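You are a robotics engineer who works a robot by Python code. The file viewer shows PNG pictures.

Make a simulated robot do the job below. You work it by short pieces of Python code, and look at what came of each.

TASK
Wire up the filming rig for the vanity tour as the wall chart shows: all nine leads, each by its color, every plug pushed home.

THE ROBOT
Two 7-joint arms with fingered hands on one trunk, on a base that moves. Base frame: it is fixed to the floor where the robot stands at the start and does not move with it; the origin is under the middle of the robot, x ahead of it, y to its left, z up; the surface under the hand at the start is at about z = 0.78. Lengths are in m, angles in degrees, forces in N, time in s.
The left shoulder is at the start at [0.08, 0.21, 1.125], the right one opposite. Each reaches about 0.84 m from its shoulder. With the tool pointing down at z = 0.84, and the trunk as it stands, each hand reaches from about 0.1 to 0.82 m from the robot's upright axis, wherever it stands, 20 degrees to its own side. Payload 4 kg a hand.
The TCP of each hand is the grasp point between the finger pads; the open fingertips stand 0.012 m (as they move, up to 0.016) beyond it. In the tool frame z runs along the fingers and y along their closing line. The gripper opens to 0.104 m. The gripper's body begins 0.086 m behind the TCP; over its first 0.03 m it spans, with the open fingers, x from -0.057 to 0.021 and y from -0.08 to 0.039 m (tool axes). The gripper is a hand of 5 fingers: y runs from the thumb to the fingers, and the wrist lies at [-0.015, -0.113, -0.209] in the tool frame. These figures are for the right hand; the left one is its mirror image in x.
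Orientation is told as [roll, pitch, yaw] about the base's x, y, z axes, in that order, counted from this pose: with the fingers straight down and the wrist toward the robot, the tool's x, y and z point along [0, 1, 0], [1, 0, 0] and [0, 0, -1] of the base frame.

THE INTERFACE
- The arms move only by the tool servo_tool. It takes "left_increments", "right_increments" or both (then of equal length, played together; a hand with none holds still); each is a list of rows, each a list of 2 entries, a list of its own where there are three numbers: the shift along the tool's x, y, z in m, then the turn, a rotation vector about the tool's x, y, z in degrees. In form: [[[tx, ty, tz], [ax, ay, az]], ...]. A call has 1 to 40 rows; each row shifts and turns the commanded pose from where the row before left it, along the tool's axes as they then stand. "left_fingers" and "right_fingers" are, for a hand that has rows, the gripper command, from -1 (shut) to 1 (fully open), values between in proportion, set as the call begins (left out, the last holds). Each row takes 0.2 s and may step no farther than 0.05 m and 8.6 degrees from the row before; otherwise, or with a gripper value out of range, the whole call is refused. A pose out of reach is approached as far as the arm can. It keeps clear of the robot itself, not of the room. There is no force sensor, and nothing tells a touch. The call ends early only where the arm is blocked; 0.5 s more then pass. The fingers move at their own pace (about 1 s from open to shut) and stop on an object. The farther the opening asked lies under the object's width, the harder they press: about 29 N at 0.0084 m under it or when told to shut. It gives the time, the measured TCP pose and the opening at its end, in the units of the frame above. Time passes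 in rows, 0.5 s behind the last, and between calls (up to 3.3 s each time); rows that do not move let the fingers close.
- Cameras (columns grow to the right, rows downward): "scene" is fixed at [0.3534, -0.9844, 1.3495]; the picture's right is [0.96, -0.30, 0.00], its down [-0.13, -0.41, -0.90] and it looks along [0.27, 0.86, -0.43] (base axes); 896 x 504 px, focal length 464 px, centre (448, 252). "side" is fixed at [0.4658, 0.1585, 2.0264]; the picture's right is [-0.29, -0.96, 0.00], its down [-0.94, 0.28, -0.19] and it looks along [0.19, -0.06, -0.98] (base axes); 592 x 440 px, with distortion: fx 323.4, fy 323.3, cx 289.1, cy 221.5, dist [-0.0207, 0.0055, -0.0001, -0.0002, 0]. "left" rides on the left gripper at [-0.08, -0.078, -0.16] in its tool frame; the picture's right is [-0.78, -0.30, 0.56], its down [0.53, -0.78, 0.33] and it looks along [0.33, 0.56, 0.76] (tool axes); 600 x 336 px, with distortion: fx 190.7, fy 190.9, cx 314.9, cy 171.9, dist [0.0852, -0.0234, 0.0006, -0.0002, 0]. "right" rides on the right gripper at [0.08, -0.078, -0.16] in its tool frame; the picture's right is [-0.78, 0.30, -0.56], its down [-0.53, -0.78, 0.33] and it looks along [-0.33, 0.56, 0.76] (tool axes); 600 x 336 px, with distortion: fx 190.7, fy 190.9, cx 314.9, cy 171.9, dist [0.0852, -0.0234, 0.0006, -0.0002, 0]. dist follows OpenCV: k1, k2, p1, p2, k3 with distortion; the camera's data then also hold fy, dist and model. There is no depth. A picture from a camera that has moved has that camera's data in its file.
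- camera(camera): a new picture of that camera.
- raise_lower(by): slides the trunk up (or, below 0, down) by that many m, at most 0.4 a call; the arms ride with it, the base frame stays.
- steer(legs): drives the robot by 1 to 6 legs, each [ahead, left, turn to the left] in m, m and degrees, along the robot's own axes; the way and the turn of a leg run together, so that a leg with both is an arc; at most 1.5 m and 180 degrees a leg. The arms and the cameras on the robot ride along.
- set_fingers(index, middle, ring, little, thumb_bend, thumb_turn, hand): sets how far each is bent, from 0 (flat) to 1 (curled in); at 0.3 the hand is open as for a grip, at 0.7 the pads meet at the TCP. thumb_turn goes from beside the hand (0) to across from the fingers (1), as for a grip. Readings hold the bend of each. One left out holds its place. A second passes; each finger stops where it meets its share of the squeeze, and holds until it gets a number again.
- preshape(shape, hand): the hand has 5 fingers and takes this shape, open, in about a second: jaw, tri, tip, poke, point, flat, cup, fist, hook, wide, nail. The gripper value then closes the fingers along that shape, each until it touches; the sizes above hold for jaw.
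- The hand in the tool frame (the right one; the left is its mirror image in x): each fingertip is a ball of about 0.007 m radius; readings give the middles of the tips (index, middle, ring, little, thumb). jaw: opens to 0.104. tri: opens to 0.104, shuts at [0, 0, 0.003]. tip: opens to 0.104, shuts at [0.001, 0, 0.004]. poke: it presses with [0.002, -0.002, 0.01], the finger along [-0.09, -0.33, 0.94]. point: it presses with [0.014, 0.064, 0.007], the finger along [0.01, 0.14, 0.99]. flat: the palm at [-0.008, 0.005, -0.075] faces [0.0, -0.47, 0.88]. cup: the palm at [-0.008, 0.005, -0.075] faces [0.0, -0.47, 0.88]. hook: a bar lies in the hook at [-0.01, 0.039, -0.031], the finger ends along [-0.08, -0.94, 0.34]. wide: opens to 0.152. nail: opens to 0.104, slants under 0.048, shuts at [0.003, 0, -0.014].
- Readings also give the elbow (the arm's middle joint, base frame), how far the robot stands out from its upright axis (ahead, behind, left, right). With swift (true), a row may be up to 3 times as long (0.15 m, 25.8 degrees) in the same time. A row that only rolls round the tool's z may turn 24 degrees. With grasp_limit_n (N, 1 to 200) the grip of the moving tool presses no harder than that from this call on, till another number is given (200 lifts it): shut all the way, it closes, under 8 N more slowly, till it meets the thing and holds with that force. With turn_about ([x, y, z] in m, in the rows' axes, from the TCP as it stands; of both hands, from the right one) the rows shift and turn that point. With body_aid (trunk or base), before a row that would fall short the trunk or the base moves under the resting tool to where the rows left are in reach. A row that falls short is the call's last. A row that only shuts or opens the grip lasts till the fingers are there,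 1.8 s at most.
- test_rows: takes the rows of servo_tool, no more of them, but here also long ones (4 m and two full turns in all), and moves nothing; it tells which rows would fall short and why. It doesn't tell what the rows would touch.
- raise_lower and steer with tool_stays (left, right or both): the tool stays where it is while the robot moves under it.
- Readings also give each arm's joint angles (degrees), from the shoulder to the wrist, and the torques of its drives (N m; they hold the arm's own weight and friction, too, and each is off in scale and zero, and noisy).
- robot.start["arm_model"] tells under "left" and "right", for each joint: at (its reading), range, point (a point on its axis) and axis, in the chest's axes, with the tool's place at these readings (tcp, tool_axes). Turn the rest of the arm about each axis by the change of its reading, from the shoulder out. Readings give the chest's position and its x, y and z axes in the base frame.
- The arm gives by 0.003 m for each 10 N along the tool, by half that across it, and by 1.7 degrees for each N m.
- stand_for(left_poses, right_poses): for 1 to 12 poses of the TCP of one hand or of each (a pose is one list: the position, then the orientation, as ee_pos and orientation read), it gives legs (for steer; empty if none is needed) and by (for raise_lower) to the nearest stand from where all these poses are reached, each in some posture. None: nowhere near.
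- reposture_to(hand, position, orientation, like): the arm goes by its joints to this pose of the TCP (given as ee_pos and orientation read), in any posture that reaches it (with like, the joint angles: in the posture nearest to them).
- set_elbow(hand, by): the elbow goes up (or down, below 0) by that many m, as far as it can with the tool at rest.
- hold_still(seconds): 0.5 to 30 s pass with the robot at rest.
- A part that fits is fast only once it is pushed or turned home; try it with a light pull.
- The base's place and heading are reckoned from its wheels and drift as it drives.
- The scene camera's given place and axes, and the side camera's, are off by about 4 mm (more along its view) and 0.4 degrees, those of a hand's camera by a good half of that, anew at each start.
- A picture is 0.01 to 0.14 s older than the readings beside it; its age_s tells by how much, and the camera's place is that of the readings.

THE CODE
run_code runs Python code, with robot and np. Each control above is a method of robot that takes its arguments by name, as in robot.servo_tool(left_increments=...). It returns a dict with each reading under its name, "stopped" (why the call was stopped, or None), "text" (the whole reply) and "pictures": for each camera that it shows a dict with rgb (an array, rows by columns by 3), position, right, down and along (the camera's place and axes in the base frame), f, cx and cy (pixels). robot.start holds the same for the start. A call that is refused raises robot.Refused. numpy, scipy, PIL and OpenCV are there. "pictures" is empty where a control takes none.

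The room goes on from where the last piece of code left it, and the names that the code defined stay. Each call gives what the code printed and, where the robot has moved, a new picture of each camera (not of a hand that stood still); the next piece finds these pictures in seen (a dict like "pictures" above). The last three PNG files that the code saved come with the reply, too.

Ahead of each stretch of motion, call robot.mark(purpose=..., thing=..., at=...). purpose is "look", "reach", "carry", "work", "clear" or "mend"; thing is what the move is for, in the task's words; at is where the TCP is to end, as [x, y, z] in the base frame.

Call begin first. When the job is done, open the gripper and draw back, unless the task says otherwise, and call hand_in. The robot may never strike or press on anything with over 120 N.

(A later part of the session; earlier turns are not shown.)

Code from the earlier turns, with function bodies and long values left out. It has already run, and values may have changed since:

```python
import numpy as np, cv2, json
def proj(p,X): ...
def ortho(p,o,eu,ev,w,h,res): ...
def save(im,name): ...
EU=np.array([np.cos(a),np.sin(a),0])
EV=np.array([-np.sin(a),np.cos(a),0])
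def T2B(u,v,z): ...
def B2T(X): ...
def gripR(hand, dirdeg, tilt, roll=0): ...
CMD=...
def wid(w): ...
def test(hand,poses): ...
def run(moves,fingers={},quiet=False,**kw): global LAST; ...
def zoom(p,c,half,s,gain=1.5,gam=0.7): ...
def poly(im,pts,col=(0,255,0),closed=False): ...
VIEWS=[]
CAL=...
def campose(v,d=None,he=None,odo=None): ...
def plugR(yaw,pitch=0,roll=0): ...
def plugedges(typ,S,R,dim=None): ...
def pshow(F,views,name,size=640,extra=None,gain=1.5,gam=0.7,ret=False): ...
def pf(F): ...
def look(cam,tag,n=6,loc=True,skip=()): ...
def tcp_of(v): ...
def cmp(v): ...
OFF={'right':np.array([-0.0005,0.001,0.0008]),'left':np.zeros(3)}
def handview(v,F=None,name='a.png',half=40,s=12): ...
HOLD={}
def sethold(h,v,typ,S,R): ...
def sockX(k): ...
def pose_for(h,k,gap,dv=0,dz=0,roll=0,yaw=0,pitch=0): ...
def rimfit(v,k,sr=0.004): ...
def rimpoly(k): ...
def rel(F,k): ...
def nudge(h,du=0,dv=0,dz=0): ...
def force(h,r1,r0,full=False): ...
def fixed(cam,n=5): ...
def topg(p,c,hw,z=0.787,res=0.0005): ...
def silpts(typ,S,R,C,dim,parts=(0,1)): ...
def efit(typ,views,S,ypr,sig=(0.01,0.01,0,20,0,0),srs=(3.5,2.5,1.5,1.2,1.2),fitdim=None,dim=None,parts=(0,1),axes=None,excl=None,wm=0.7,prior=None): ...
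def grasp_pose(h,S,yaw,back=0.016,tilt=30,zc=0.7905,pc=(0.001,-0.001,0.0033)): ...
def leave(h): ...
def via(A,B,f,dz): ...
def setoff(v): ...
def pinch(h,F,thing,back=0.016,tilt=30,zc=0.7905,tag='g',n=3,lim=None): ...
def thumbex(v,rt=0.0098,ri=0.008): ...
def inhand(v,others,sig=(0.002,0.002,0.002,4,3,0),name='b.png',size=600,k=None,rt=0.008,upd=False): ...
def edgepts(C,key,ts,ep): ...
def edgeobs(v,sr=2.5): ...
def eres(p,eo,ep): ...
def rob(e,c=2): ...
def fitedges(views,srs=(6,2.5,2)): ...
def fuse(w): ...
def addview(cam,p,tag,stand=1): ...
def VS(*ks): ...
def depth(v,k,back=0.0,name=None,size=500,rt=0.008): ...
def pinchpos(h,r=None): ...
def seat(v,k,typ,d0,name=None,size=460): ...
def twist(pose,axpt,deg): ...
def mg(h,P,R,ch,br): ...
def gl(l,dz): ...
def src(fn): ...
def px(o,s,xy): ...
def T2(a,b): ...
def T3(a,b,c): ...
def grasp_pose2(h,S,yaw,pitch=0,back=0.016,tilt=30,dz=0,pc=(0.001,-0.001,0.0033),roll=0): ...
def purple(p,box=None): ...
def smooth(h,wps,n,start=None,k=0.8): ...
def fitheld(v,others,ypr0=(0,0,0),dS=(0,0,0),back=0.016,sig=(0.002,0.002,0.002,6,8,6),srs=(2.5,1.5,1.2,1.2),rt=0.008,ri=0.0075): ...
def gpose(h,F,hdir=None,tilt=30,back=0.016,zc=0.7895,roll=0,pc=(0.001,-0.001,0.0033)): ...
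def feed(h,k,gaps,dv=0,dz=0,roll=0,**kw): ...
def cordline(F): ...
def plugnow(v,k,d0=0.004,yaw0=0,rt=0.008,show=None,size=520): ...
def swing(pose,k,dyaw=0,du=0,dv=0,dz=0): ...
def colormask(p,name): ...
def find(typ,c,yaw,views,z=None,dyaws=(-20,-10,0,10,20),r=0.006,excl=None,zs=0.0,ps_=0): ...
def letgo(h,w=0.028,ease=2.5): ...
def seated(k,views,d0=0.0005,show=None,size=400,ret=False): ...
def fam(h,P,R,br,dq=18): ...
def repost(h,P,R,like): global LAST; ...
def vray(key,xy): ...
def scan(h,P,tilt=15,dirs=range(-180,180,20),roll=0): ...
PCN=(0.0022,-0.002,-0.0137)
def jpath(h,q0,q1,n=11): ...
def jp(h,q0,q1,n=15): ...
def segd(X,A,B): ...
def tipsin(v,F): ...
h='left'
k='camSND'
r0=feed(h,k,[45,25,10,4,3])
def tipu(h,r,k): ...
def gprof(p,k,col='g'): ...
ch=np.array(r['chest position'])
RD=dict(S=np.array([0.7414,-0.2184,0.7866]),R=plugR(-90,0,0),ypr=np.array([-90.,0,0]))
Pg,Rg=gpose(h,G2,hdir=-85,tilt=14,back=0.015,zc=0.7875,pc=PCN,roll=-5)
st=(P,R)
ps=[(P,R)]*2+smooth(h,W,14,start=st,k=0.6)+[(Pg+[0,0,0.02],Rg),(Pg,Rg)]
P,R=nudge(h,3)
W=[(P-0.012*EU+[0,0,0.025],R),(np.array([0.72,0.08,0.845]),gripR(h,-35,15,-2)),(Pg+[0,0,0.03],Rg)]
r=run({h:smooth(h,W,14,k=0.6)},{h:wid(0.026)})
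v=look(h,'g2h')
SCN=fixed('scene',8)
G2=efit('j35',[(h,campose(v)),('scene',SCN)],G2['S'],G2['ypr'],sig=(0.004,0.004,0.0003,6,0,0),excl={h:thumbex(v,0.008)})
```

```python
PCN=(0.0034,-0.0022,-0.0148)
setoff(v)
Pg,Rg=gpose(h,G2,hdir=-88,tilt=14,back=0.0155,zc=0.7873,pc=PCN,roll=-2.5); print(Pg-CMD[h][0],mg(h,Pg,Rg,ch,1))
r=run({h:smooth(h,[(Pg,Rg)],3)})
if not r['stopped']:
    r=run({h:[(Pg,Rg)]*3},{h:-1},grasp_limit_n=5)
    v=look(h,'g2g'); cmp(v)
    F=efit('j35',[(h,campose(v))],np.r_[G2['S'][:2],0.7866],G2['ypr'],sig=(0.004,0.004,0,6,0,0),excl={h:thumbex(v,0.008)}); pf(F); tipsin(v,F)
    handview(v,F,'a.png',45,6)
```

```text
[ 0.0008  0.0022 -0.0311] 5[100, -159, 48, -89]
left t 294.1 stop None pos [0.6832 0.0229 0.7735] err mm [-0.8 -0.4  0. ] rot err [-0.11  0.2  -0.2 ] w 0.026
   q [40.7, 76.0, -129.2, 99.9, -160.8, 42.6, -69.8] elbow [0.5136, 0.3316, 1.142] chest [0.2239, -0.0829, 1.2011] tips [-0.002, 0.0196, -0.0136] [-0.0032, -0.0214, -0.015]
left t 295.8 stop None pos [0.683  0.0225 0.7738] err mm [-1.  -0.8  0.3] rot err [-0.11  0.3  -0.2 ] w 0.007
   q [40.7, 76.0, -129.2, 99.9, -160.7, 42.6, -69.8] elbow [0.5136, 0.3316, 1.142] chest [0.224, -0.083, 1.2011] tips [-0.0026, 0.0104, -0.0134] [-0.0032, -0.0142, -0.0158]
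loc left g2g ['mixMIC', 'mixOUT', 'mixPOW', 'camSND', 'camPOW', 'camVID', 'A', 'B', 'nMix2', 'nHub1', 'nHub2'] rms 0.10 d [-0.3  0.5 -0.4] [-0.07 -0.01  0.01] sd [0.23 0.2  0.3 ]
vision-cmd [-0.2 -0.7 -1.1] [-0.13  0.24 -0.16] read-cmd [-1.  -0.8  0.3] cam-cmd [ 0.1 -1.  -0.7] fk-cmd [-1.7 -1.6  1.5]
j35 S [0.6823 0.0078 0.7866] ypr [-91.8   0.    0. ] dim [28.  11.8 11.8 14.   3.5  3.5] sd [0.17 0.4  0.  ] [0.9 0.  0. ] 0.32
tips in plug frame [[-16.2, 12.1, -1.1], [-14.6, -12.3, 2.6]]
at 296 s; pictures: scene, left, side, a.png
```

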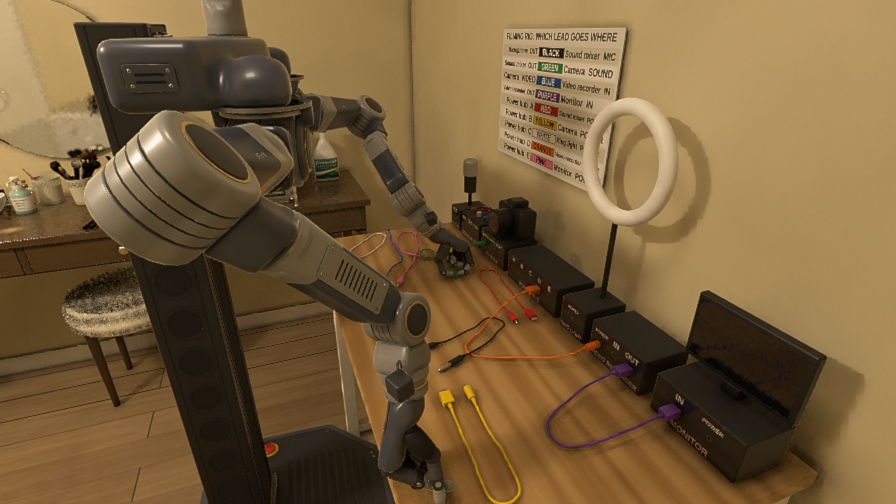

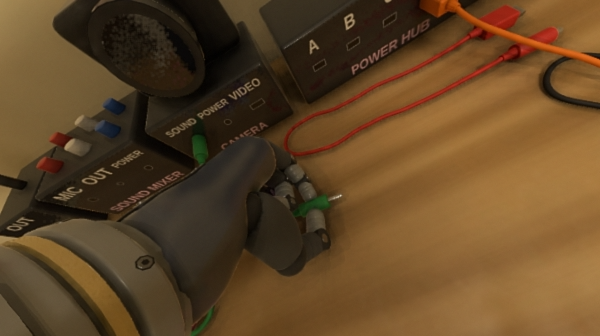

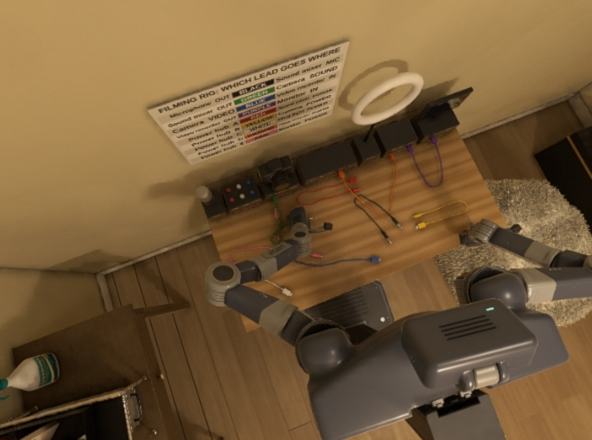

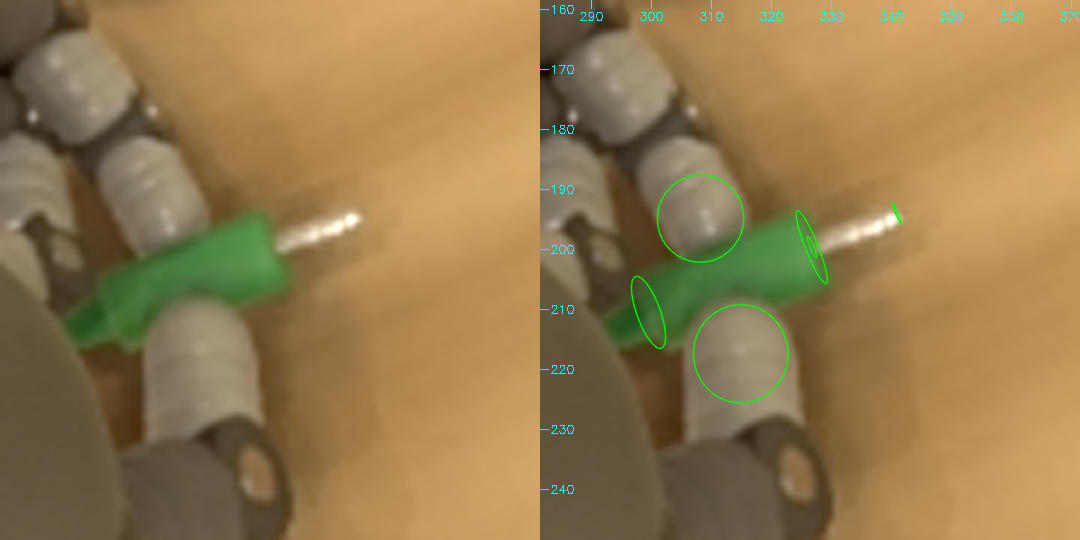

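```python
sethold(h,v,'j35',F['S'],F['R']); k='mixOUT'
seated('camSND',[(h,campose(v)),('scene',SCN)],show='b.png',size=300)
P,R=CMD[h]; E=pose_for(h,k,0.06,dz=0.001)
lift=[(P+[0,0,z],R) for z in (0.0,0.006,0.015,0.028)]
W=[(P+[0,0.01,0.05],gripR(h,-78,14,-2)),(np.array([0.685,0.12,0.845]),gripR(h,-35,15)),(np.array([0.69,0.2,0.828]),gripR(h,-5,15)),E]
ps=lift+smooth(h,W,16,start=lift[-1],k=0.45); print(len(ps))
robot.mark(purpose='carry',thing='green plug to mixer OUT',at=pose_for(h,k,-0.014)[0].tolist())
r=run({h:ps},{h:-1},grasp_limit_n=14)
v=look(h,'g2s'); cmp(v); SCN=fixed('scene',8)
F,vs=fitheld(v,[('scene',SCN)],back=0.015,sig=(0.002,0.002,0.0007,6,2.5,0)); pf(F); rel(F,k); tipsin(v,F)
pshow(F,vs,'a.png',420)
```

```text
camSND shoulder gap mm -0.1 +- 1.0 sc 0.33 tip-socket (u,v,z) mm [14.05  0.33  0.95] yaw,pitch,roll [ 0.4  1.1 -0. ]
21
left t 300.5 stop None pos [0.7059 0.2234 0.8067] err mm [ 0.1 -1.2  0.2] rot err [0.09 0.34 0.02] w 0.0057
   q [45.2, 71.1, -111.3, 88.9, -137.0, 94.6, -22.1] elbow [0.4905, 0.3438, 1.1095] chest [0.2242, -0.0828, 1.2007] tips [-0.0042, 0.0093, -0.0138] [-0.0022, -0.013, -0.0151]
loc left g2s ['mixMIC', 'mixOUT', 'mixPOW'] rms 0.06 d [-0.6  0.1 -0.7] [ 0.02  0.02 -0.08] sd [0.28 0.25 0.35]
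vision-cmd [ 0.1 -1.2 -2. ] [ 0.1   0.32 -0.03] read-cmd [ 0.1 -1.2  0.2] cam-cmd [ 0.7 -1.4 -1.3] fk-cmd [-1.1 -1.9  1.3]
j35 S [0.7209 0.2229 0.8188] ypr [ 3.1 -1.1  0.1] dim [28.  11.8 11.8 14.   3.5  3.5] sd [0.31 0.29 0.61] [1.1 2.  0. ] 0.35
tip-socket (u,v,z) mm [-59.58  -1.54   0.21] yaw,pitch,roll [-1.2 -1.1  0.1]
tips in plug frame [[-15.1, 11.3, -0.6], [-15.5, -11.0, 1.3]]
at 301 s; pictures: scene, left, side, b.png, a.png
```

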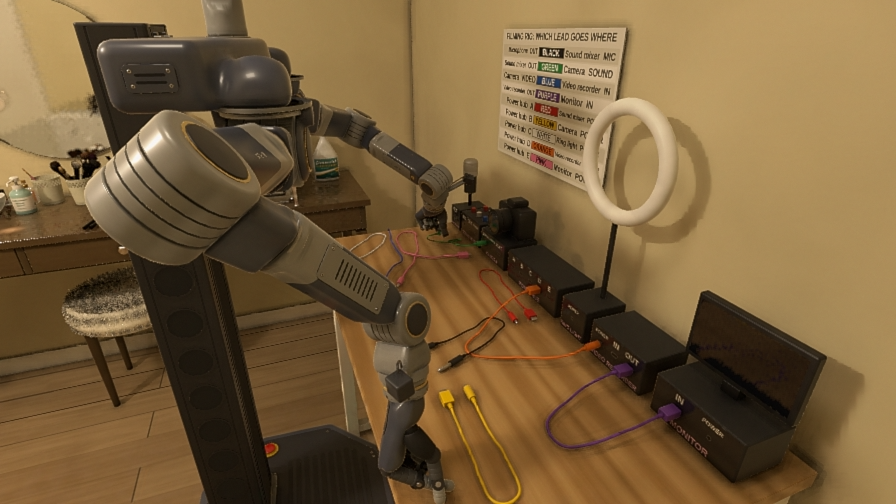

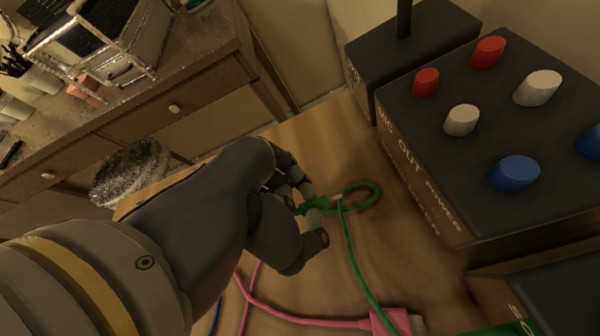

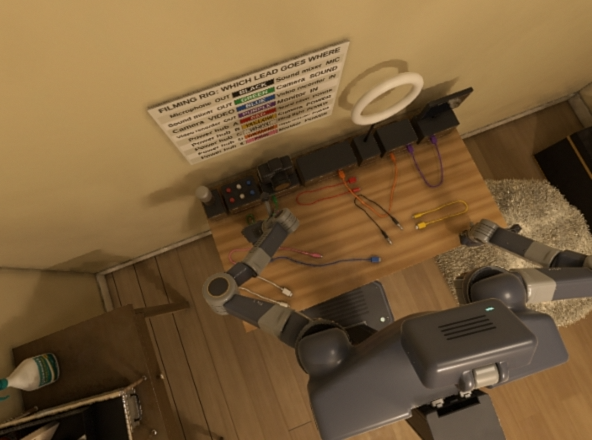

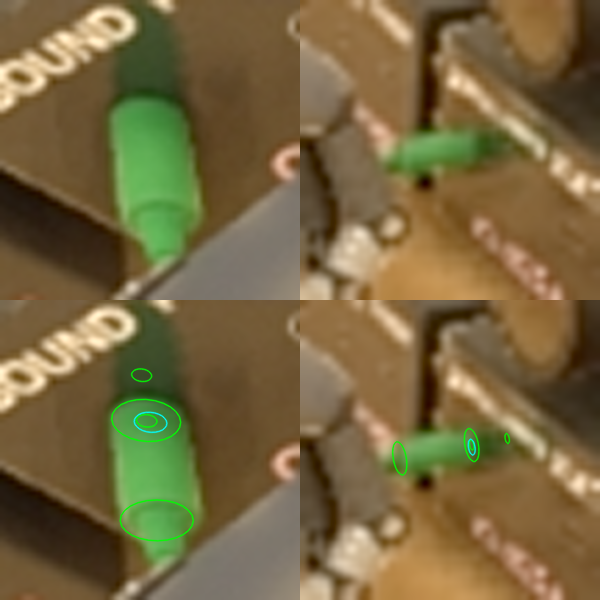

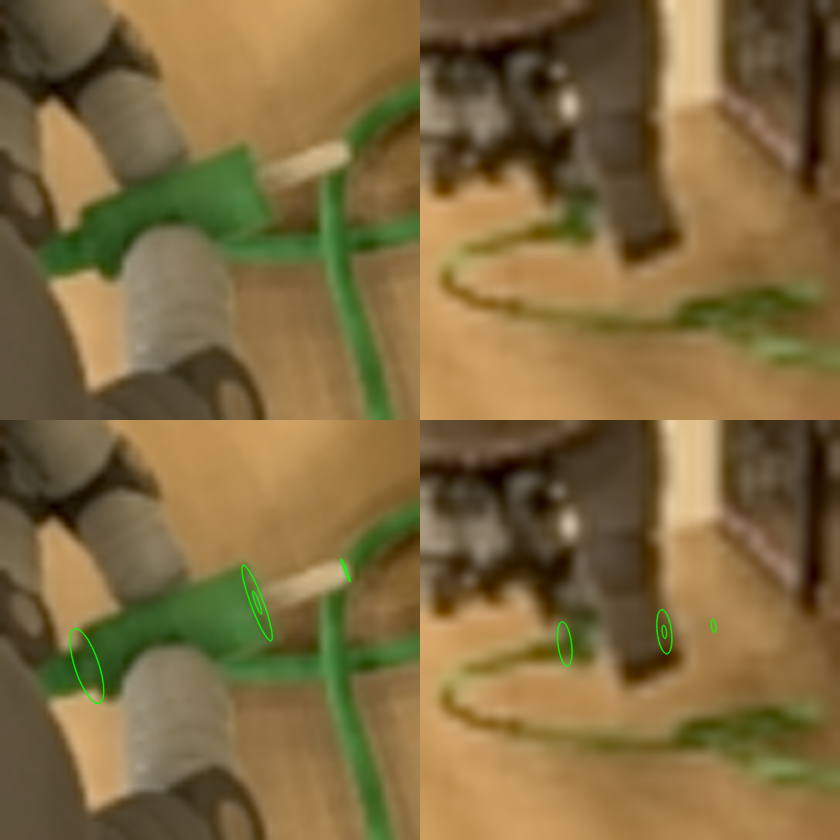

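```python
sethold(h,v,'j35',F['S'],F['R']); setoff(v)
OFF[h]=OFF[h]+np.array([-0.0005,0.0007,0.0003])   # friction lag flips when the hand moves the other way
r0=feed(h,k,[45,25,10,4,3]); tipu(h,r0,k)
v=look(h,'g2n',loc=False); cmp(v)
F,vs=fitheld(v,[],back=0.015,sig=(0.002,0.002,0.0003,6,1,0)); rel(F,k)
r=feed(h,k,[0,-2.5,-4],quiet=True); force(h,r,r0); tipu(h,r,k)
v=look(h,'g2in',loc=False); cmp(v)
F,vs=fitheld(v,[],back=0.015,sig=(0.002,0.002,0.0003,6,1,0)); rel(F,k); tipsin(v,F)
pshow(F,vs,'a.png',420,extra=[rimpoly(k)],gain=2.2)
```

```text
left t 302.1 stop None pos [0.7639 0.23   0.806 ] err mm [1.  0.9 0.5] rot err [-0.26  0.43  0.24] w 0.0057
   q [38.4, 72.1, -107.7, 75.1, -134.4, 90.3, -27.6] elbow [0.5153, 0.322, 1.1135] chest [0.2242, -0.0828, 1.2007] tips [-0.0042, 0.0093, -0.0138] [-0.0022, -0.013, -0.0151]
  tip by reading (u,v,z) mm [-1.3  1.4  2. ] w 0.0057 [-0.0042, 0.0093, -0.0138] [-0.0022, -0.013, -0.0151]
vision-cmd [ 1.2  1.2 -0.9] [-0.16  0.42  0.22] read-cmd [1.  0.9 0.5] cam-cmd [ 1.2  1.2 -0.9] fk-cmd [-1.   0.2  2.2]
tip-socket (u,v,z) mm [-1.01  1.31  0.62] yaw,pitch,roll [-0.6 -0.4 -0.1]
hand pushes (u,v,z) N [ 5.5 -1.1  0.6] resid [ 0.08  0.32  0.39 -0.38  0.07 -0.01 -0.09]
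  tip by reading (u,v,z) mm [0.9 1.9 1. ] w 0.0057 [-0.0042, 0.0093, -0.0138] [-0.0009, -0.0121, -0.0153]
vision-cmd [-3.   0.5 -1.8] [-0.18  0.4   0.27] read-cmd [-3.7  1.  -0.5] cam-cmd [-3.   0.5 -1.8] fk-cmd [-4.3 -0.5  1.7]
tip-socket (u,v,z) mm [ 0.79  0.27 -0.34] yaw,pitch,roll [-1.9 -0.5 -0.1]
tips in plug frame [[-14.7, 11.3, -0.6], [-15.6, -10.3, 1.1]]
at 303 s; pictures: scene, left, side, a.png
```

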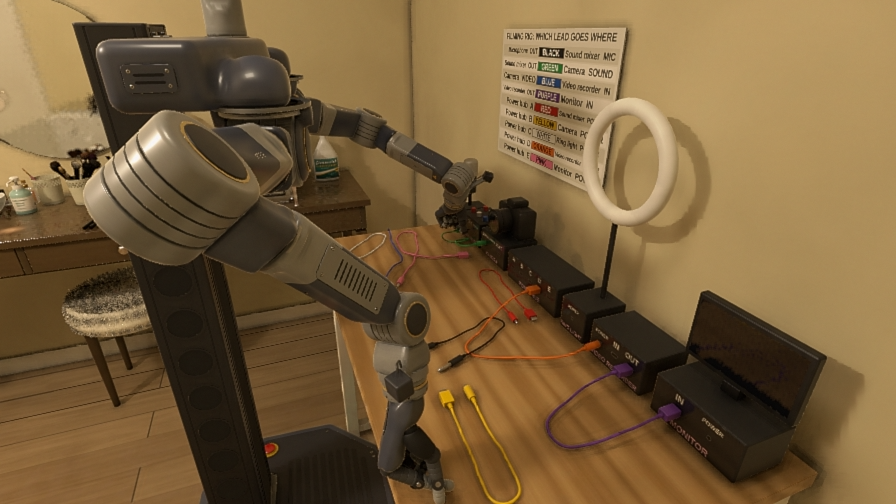

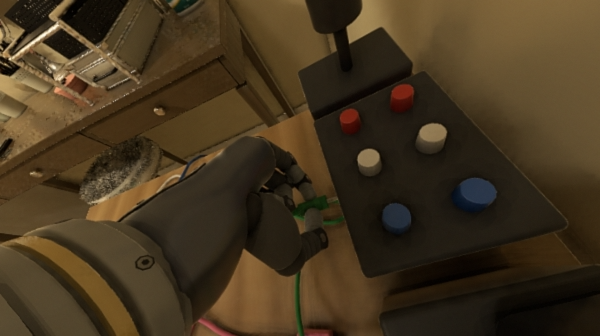

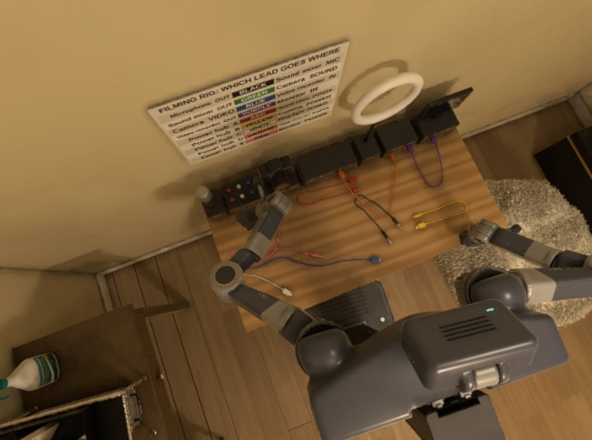

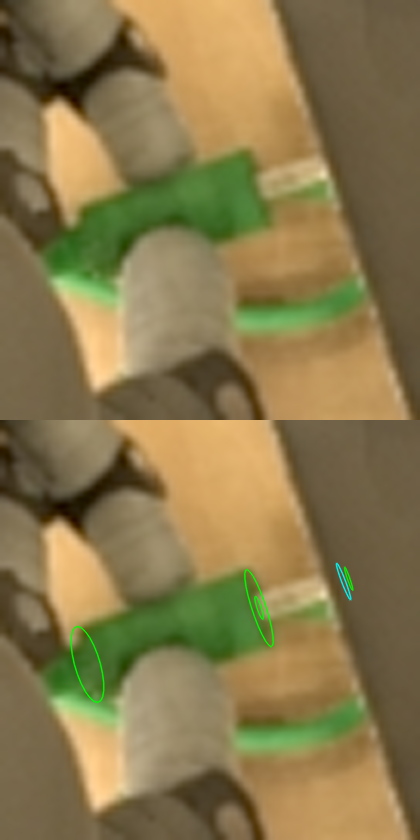

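```python
VV={(v_['cam'],v_['tag']):v_ for v_ in VIEWS}
def toport(v_,u0,u1,v0,v1,z=0.851,res=0.0002):
    p=dict(campose(v_)); p['rgb']=p['f32']
    return ortho(p,T2B(u1,v1,z),-EV,-EU,int((v1-v0)/res),int((u1-u0)/res),res).astype(np.float32)
ims=[toport(VV[('left',t)],0.79,0.90,0.04,0.33) for t in ('g2s','g2n','g2in')]
save(np.vstack([(255*np.clip(i/255*2.5,0,1)**0.7).astype(np.uint8) for i in ims]),'a.png')
```

```text
at 303 s; pictures: a.png
```

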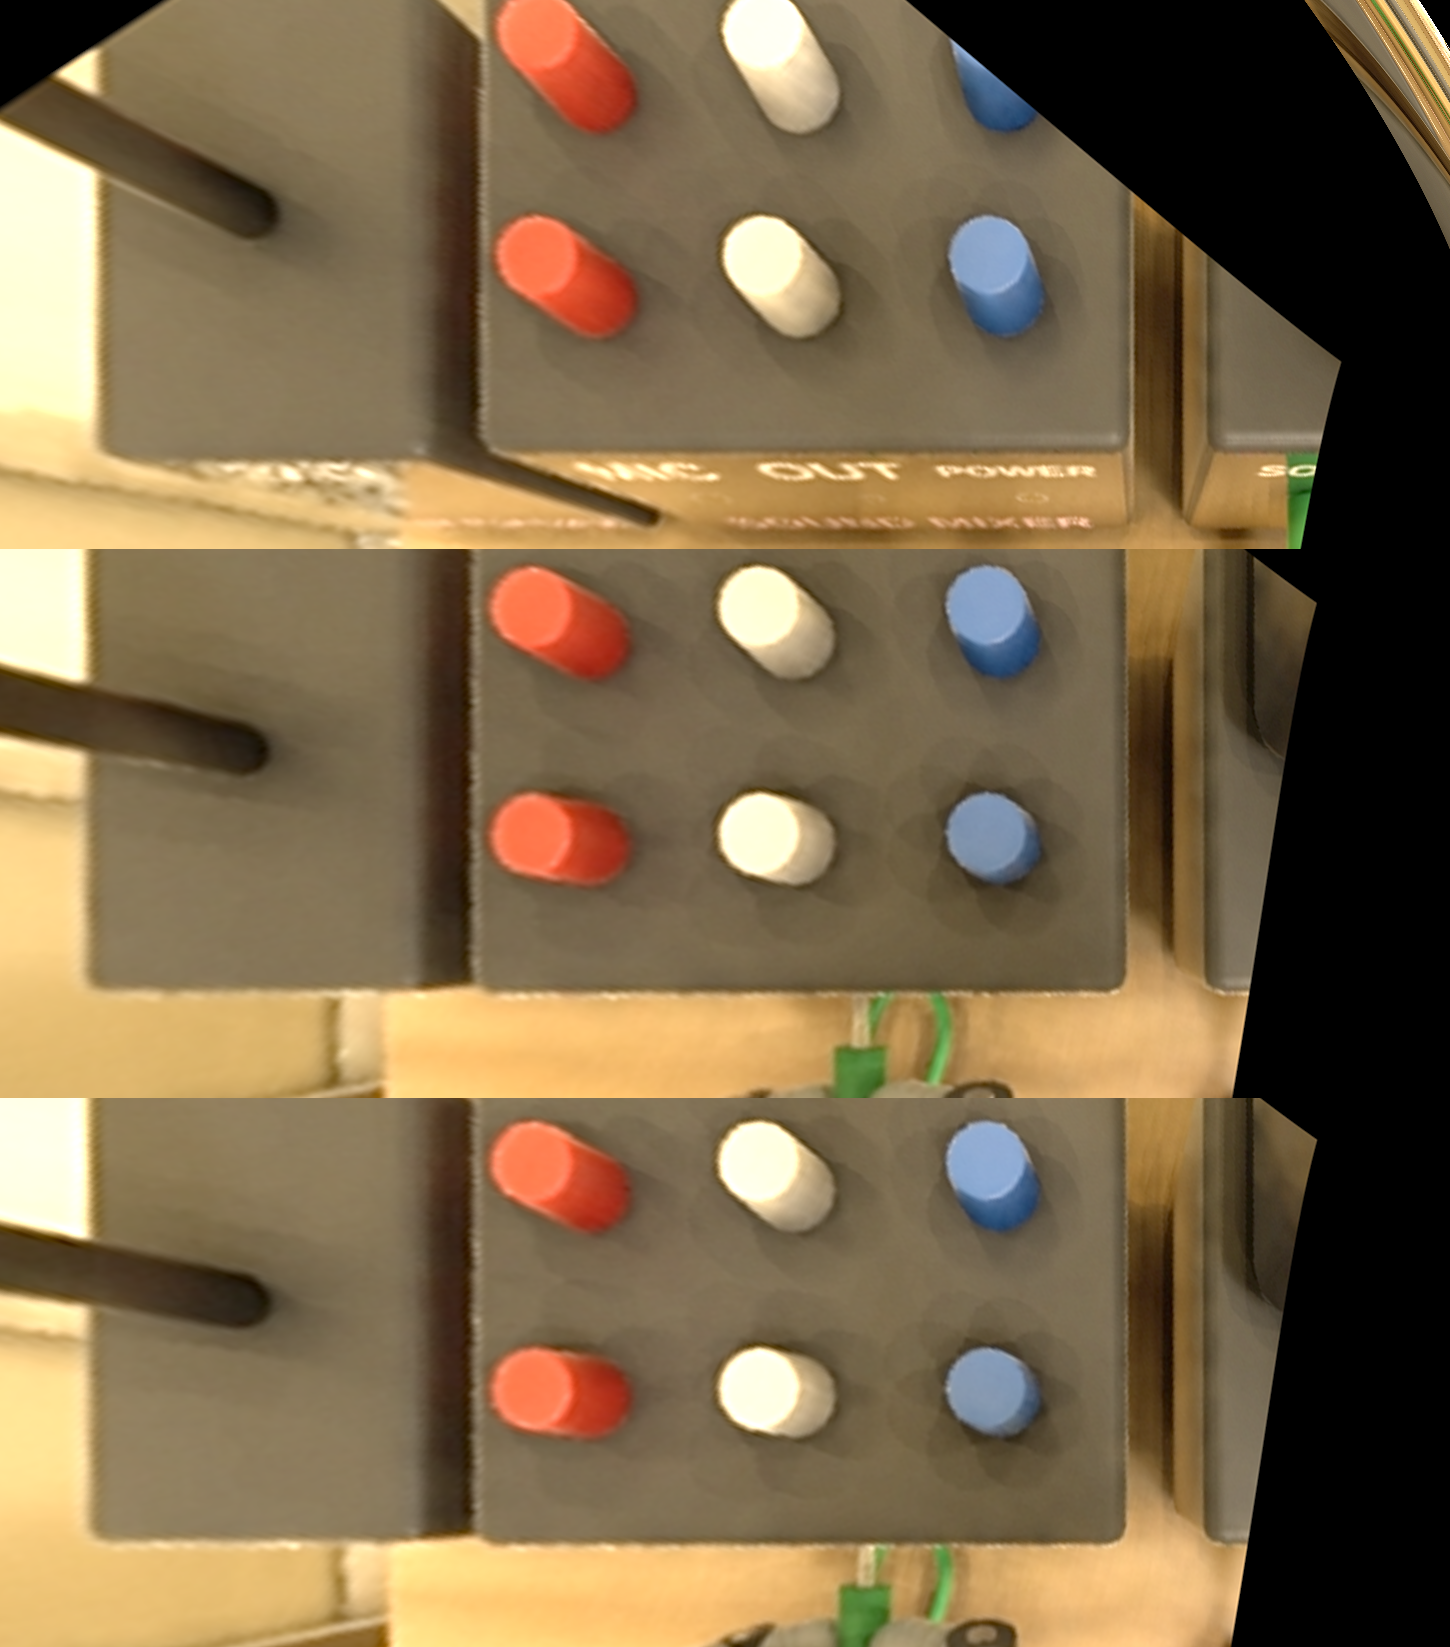

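```python
S1=fixed('scene',24)
c=proj(S1,sockX(k)-0.015*EU)[0]; im,f,o=zoom(S1,c,(18,14),24,2.6,0.7); raw=im.copy()
for e in plugedges('j35',sockX(k)-0.014*EU,plugR(CAL['ang'],0,0)): poly(im,f(proj(S1,e)),(0,255,255))
for kk in ('mixPOW','mixMIC','camSND'): poly(im,f(proj(S1,rimpoly(kk))),(255,0,255))
save(np.vstack([raw,im]),'a.png')
for t in ('g2g','g2s','g2n','g2in'):
    w=VV[('left',t)]
    F_,_=fitheld(w,[],back=0.015,sig=(0.002,0.002,0.002,8,10,0)); P_,R_=tcp_of(w); Rr=R_.T@F_['R']; 
    print(t,'S tool',np.round(R_.T@(F_['S']-P_)*1e3,1),'axis tool',np.round(Rr[:,0],3),'ypr',np.round(F_['ypr'],1),'sd',np.round(F_['sd'][3:5],1),F_['sc'])
```

```text
g2g S tool [-17.6  -2.9 -10.3] axis tool [-0.974 -0.063  0.22 ] ypr [-91.7   1.6   0. ] sd [3.  6.8] 0.33
g2s S tool [-17.9  -3.4 -10.3] axis tool [-0.953 -0.071  0.295] ypr [ 3.7 -3.2  0.1] sd [2.7 6.3] 0.2
g2n S tool [-17.9  -3.5 -10.1] axis tool [-0.967 -0.113  0.226] ypr [ 2.9  1.6 -0.1] sd [2.3 5.5] 0.18
g2in S tool [-17.2  -3.8 -10.5] axis tool [-0.949 -0.103  0.298] ypr [ 3.3 -2.7 -0.1] sd [3.3 8. ] 0.15
at 303 s; pictures: a.png
```

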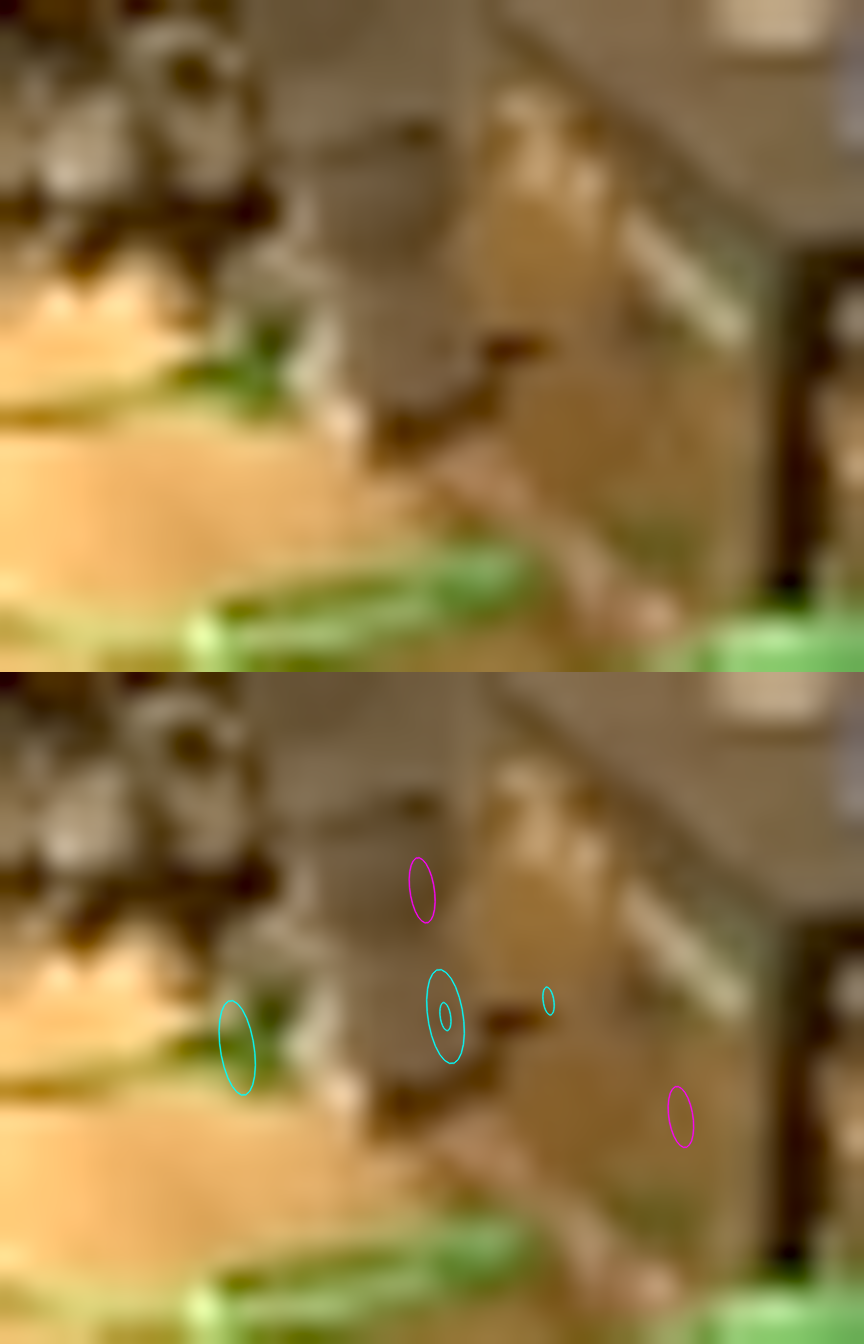

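```python
def adjhold(h,dpitch=0,dyaw=0,dz=0,dv=0,back=0.015):
    H=HOLD[h]; c=H['S']-back*H['R'][:,0]; R=H['R']@plugR(dyaw,dpitch,0); H['S']=c+back*R[:,0]+H['R']@np.array([0,dv,dz])*1e-3; H['R']=R
adjhold(h,dpitch=-2.6,dz=-0.5,dyaw=0.5)
robot.mark(purpose='work',thing='push green plug home in mixer OUT',at=pose_for(h,k,-0.014)[0].tolist())
Pm=pose_for(h,k,0.002)
r0=run({h:[nudge(h,-5.5),Pm]},quiet=True); tipu(h,r0,k)
r=feed(h,k,[0,-2.5,-4],quiet=True); force(h,r,r0); tipu(h,r,k)
v=look(h,'g2in2',loc=False); cmp(v)
F,vs=fitheld(v,[],back=0.015,sig=(0.002,0.002,0.0003,6,1,0)); rel(F,k); tipsin(v,F)
pshow(F,vs,'a.png',420,extra=[rimpoly(k)],gain=2.2)
```

```text
tip by reading (u,v,z) mm [-1.6  0.6  0.5] w 0.0059 [-0.0042, 0.0093, -0.0138] [-0.0033, -0.0132, -0.0152]
hand pushes (u,v,z) N [ 5.4 -0.3  0.2] resid [-0.33  0.91  0.44 -0.69  0.14  0.01 -0.11]
  tip by reading (u,v,z) mm [ 0.3 -0.1  1.3] w 0.0061 [-0.0042, 0.0093, -0.0138] [-0.002, -0.0135, -0.0159]
vision-cmd [-3.4  0.3 -1.1] [0.14 0.35 0.18] read-cmd [-4.2 -0.9 -0.2] cam-cmd [-3.4  0.3 -1.1] fk-cmd [-6.3 -1.1  2.1]
tip-socket (u,v,z) mm [0.06 0.9  0.37] yaw,pitch,roll [-0.6 -0.3  0.2]
tips in plug frame [[-14.0, 11.1, -0.1], [-14.8, -11.7, 2.5]]
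at 305 s; pictures: scene, side, a.png
```

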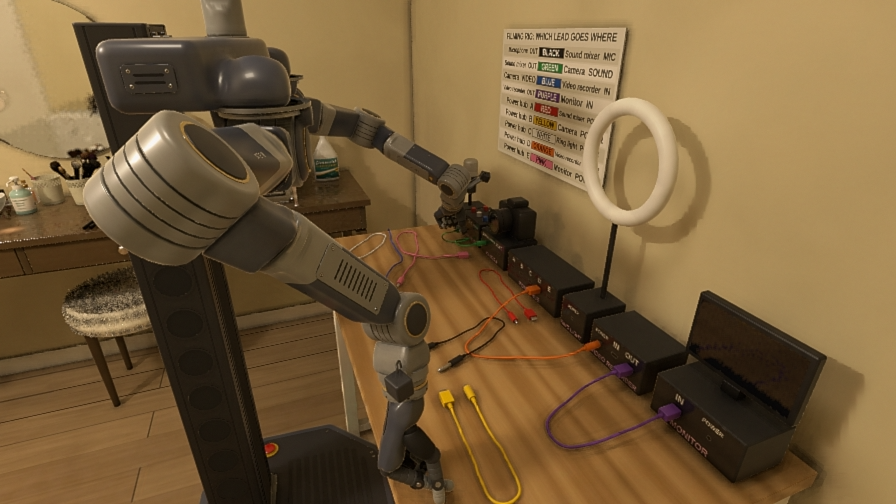

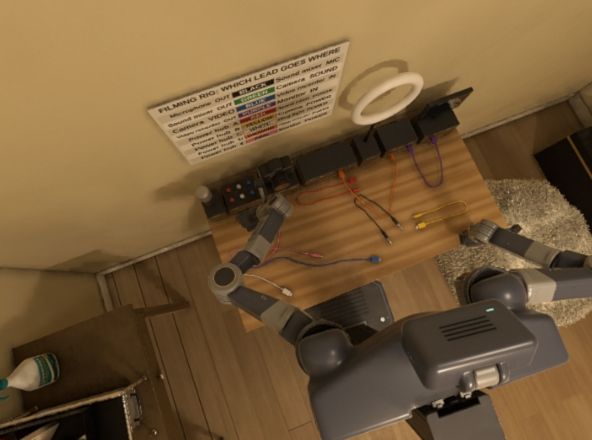

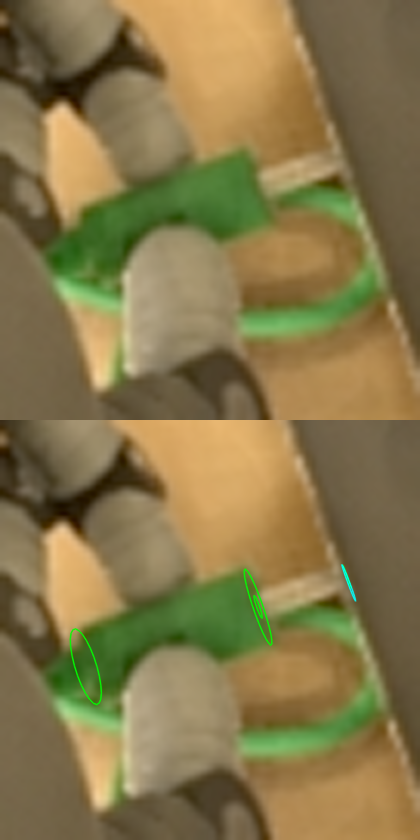

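```python
S2=fixed('scene',24); ims=[]
for S_ in (S1,S2):
    c=proj(S_,sockX(k)-0.015*EU)[0]; im,f,o=zoom(S_,c,(14,10),24,2.6,0.7); raw=im.copy()
    for e in plugedges('j35',sockX(k)-0.014*EU,plugR(CAL['ang'],0,0)): poly(im,f(proj(S_,e)),(0,255,255))
    ims.append(np.vstack([raw,im]))
save(np.hstack(ims),'a.png')
VV={(v_['cam'],v_['tag']):v_ for v_ in VIEWS}
ims=[toport(VV[('left',t)],0.785,0.85,0.10,0.245,res=0.0001) for t in ('g2s','g2in2')]
ims=[(255*np.clip(i/255*2.5,0,1)**0.7).astype(np.uint8) for i in ims]
for t,im in zip(('g2s','g2in2'),ims):
    p=campose(VV[('left',t)]); print(t,np.round(B2T(p['position']),4))
    X=sockX(k); Y=p['position']+(X-p['position'])*(0.851-p['position'][2])/(X[2]-p['position'][2]); Y=B2T(Y)
    cv2.drawMarker(im,(int(round((0.245-Y[1])/1e-4)),int(round((0.85-Y[0])/1e-4))+30),(255,0,0),0,20,1)
save(np.vstack(ims),'b.png')
```

```text
g2s [0.7658 0.1027 0.9816]
g2in2 [0.8181 0.1052 0.9843]
at 305 s; pictures: a.png, b.png
```

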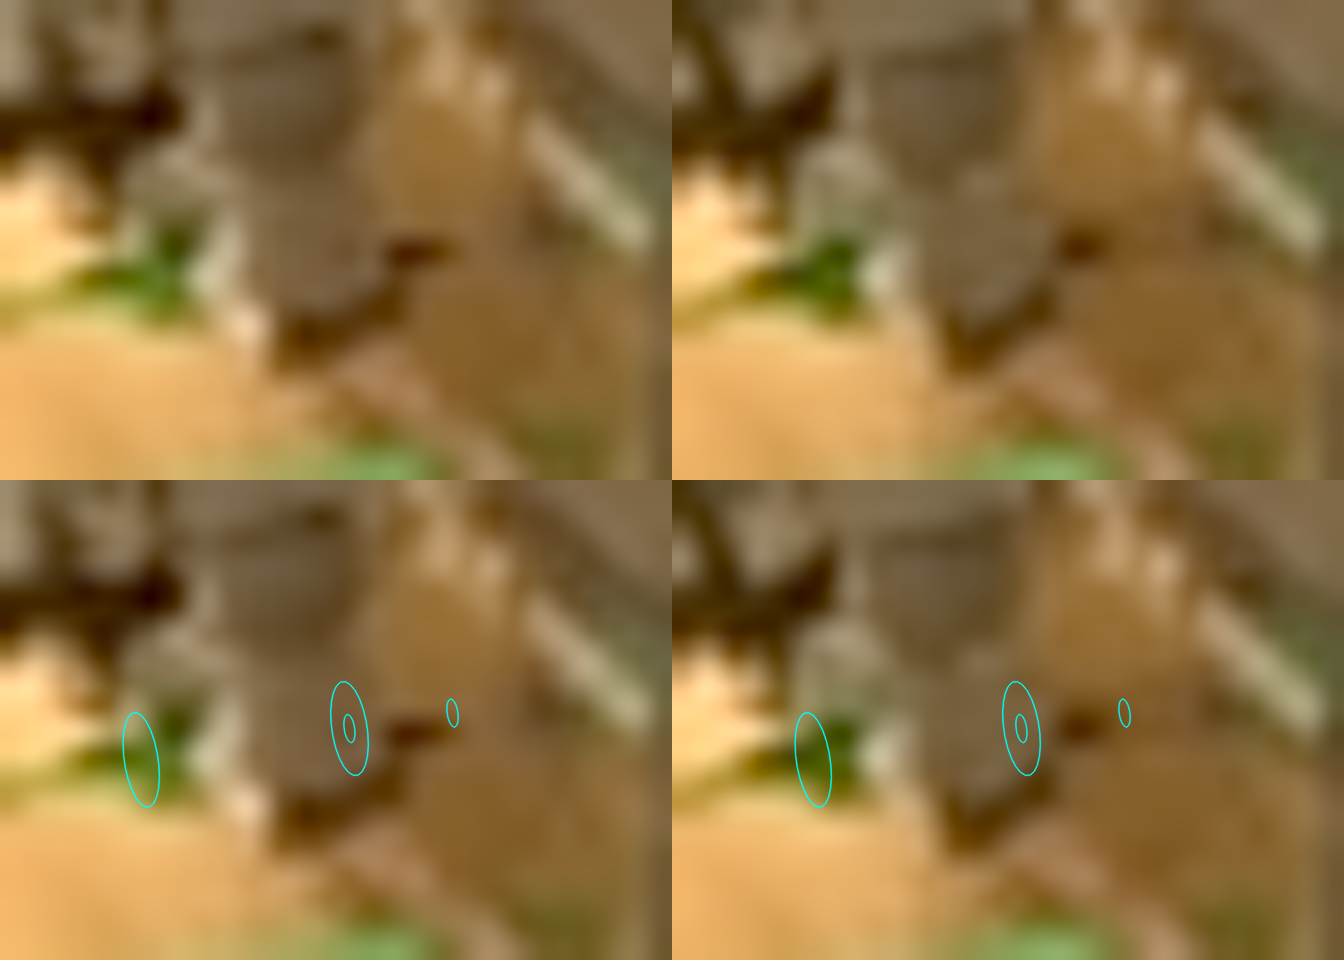

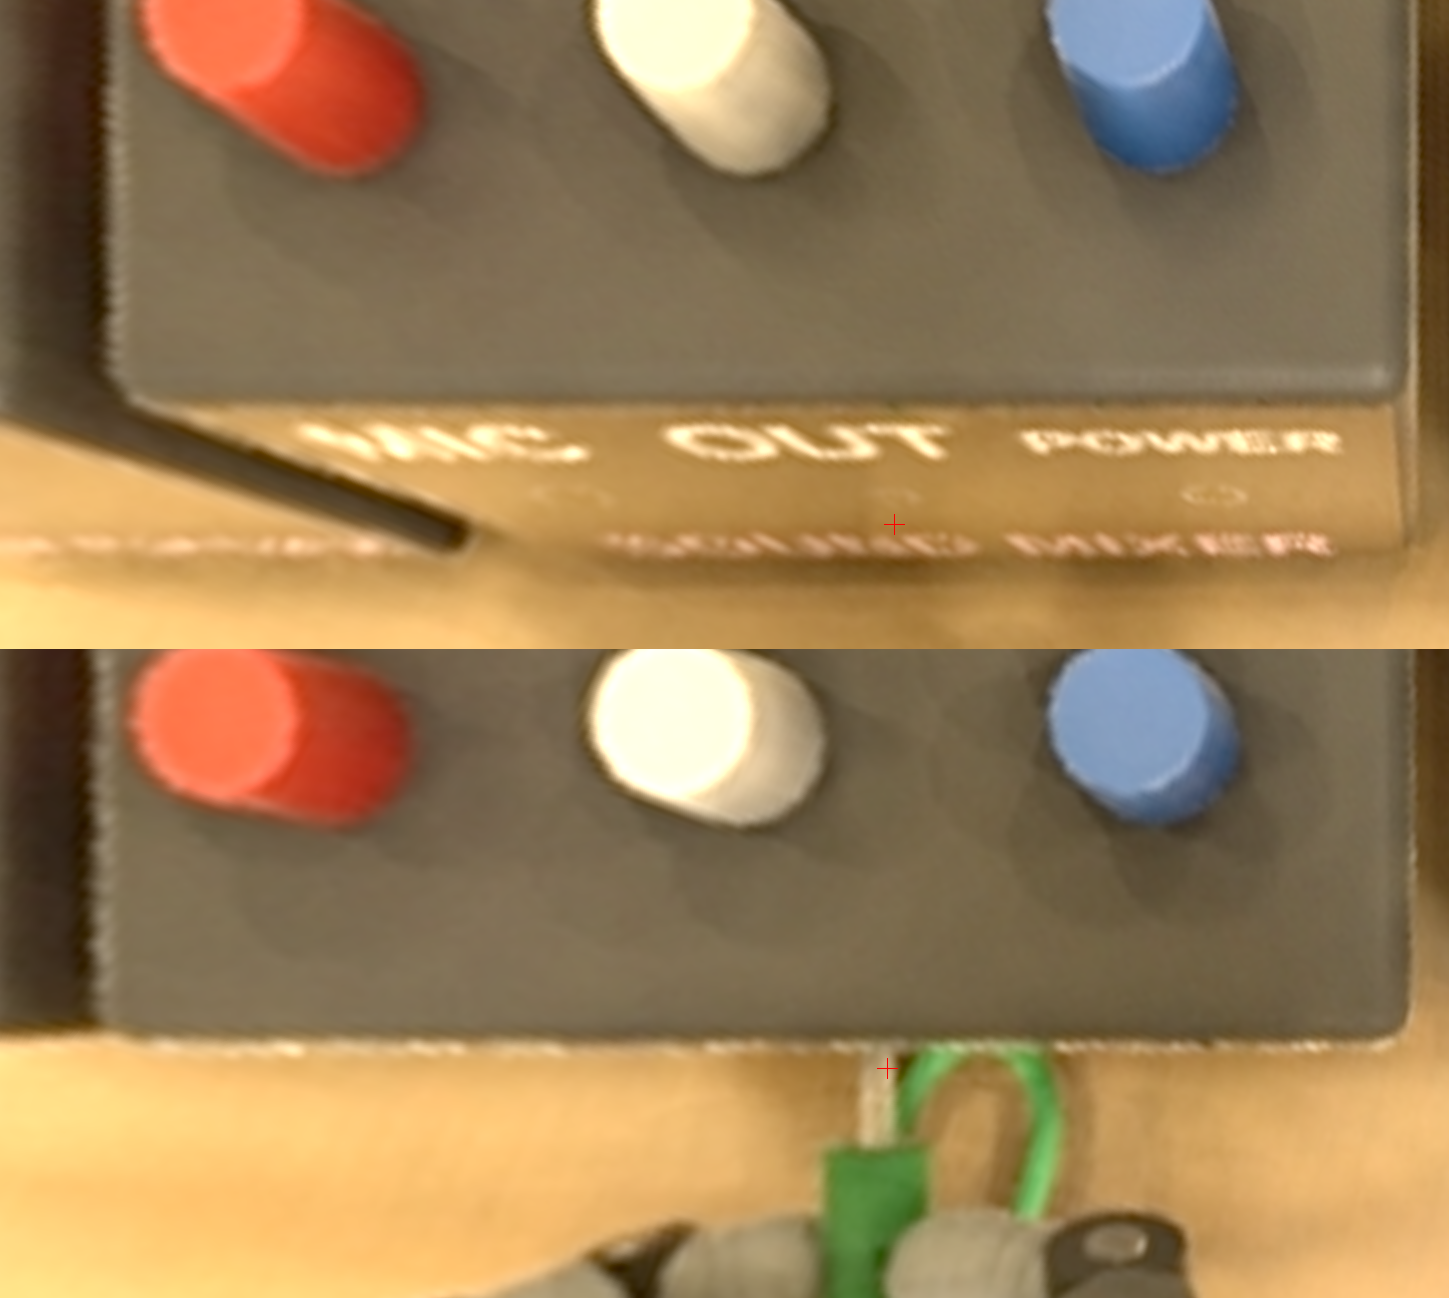

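```python
r0=feed(h,k,[1.2,1.2],dz=0.8,dv=-0.2,quiet=True); tipu(h,r0,k)
r=feed(h,k,[-1.5,-4,-6],dz=0.8,dv=-0.2,quiet=True); force(h,r,r0); tipu(h,r,k)
v=look(h,'g2in3',loc=False); cmp(v)
F,vs=fitheld(v,[],back=0.015,sig=(0.002,0.002,0.0003,6,1,0)); rel(F,k); tipsin(v,F)
pshow(F,vs,'a.png',420,extra=[rimpoly(k)],gain=2.2)
```

```text
tip by reading (u,v,z) mm [-1.1 -0.7  2.2] w 0.0061 [-0.0042, 0.0093, -0.0138] [-0.0031, -0.0132, -0.0152]
hand pushes (u,v,z) N [ 3.3 -0.2  0.1] resid [-0.52  0.1   0.24 -0.48  0.06  0.03 -0.03]
  tip by reading (u,v,z) mm [ 5.2 -0.2  2.3] w 0.0062 [-0.0042, 0.0093, -0.0138] [-0.0019, -0.0129, -0.0147]
vision-cmd [ 0.   0.  -1.1] [0.28 0.22 0.18] read-cmd [-1.3 -0.6 -0.1] cam-cmd [ 0.   0.  -1.1] fk-cmd [-0.9 -0.3  1.6]
tip-socket (u,v,z) mm [6.26 0.25 1.32] yaw,pitch,roll [-0.2 -0.2  0.3]
tips in plug frame [[-14.8, 11.2, -0.1], [-15.5, -11.1, 1.2]]
at 306 s; pictures: scene, left, side, a.png
```

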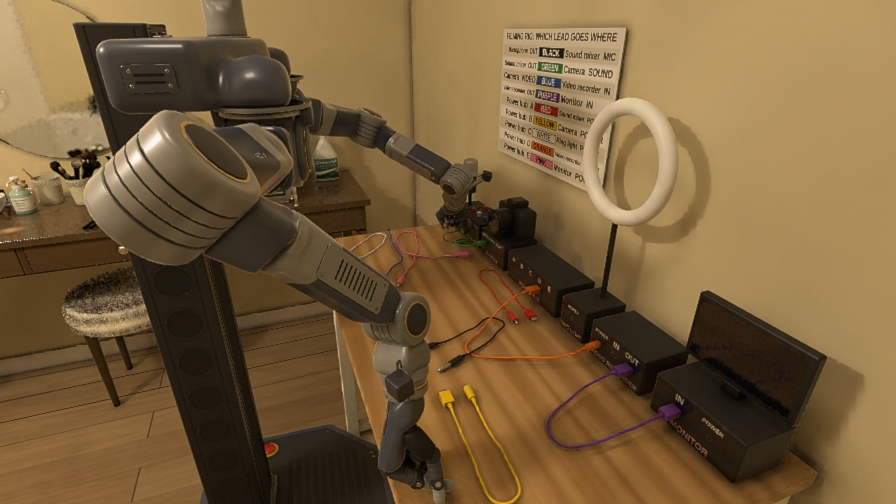

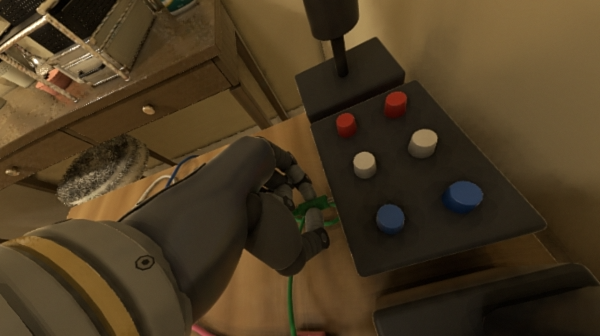

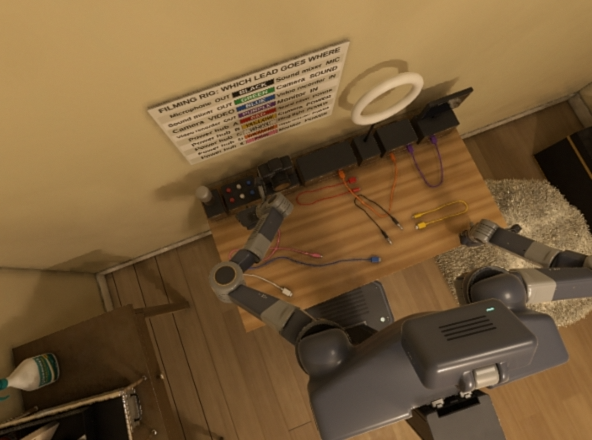

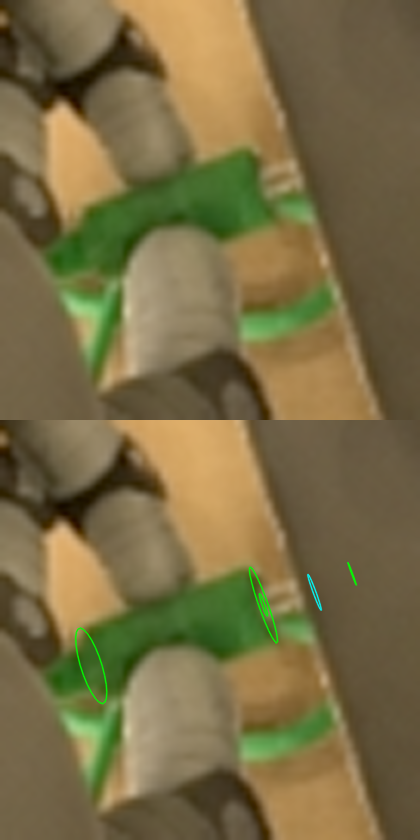

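```python
r=feed(h,k,[-9,-13,-17,-20,-22.5,-24,-24],dz=0.6,dv=-0.2,quiet=True); force(h,r,r0); tipu(h,r,k)
v=look(h,'g2in4',loc=False); cmp(v); S3=fixed('scene',12); gprof(S3,k)
F=plugnow(v,k,d0=0.001,show='a.png',size=420); tipsin(v,F)
```

```text
hand pushes (u,v,z) N [17.1  1.6 -3.7] resid [-0.19  0.85  0.07 -0.34  0.01 -0.01 -0.16]
  tip by reading (u,v,z) mm [16.9  0.5  1.9] w 0.0071 [-0.0042, 0.0093, -0.0138] [-0.0009, -0.0118, -0.0164]
vision-cmd [-6.7 -0.3 -1.2] [0.17 0.46 0.33] read-cmd [-7.6 -0.4 -0.1] cam-cmd [-6.7 -0.3 -1.2] fk-cmd [-9.1 -2.   2.2]
[0.4 0.4 0.4 0.3 0.4 0.5 0.5 0.7 1.1 2.  2.6 2.9 3.  2.8 2.1 1.2]
shoulder gap mm 5.0 sc 0.09 tip-socket (u,v,z) mm [9.02 0.53 0.  ] yaw,pitch,roll [-1.7 -0.   0. ]
tips in plug frame [[-6.5, 10.6, 1.1], [-8.1, -10.7, 3.6]]
at 308 s; pictures: scene, left, side, a.png
```

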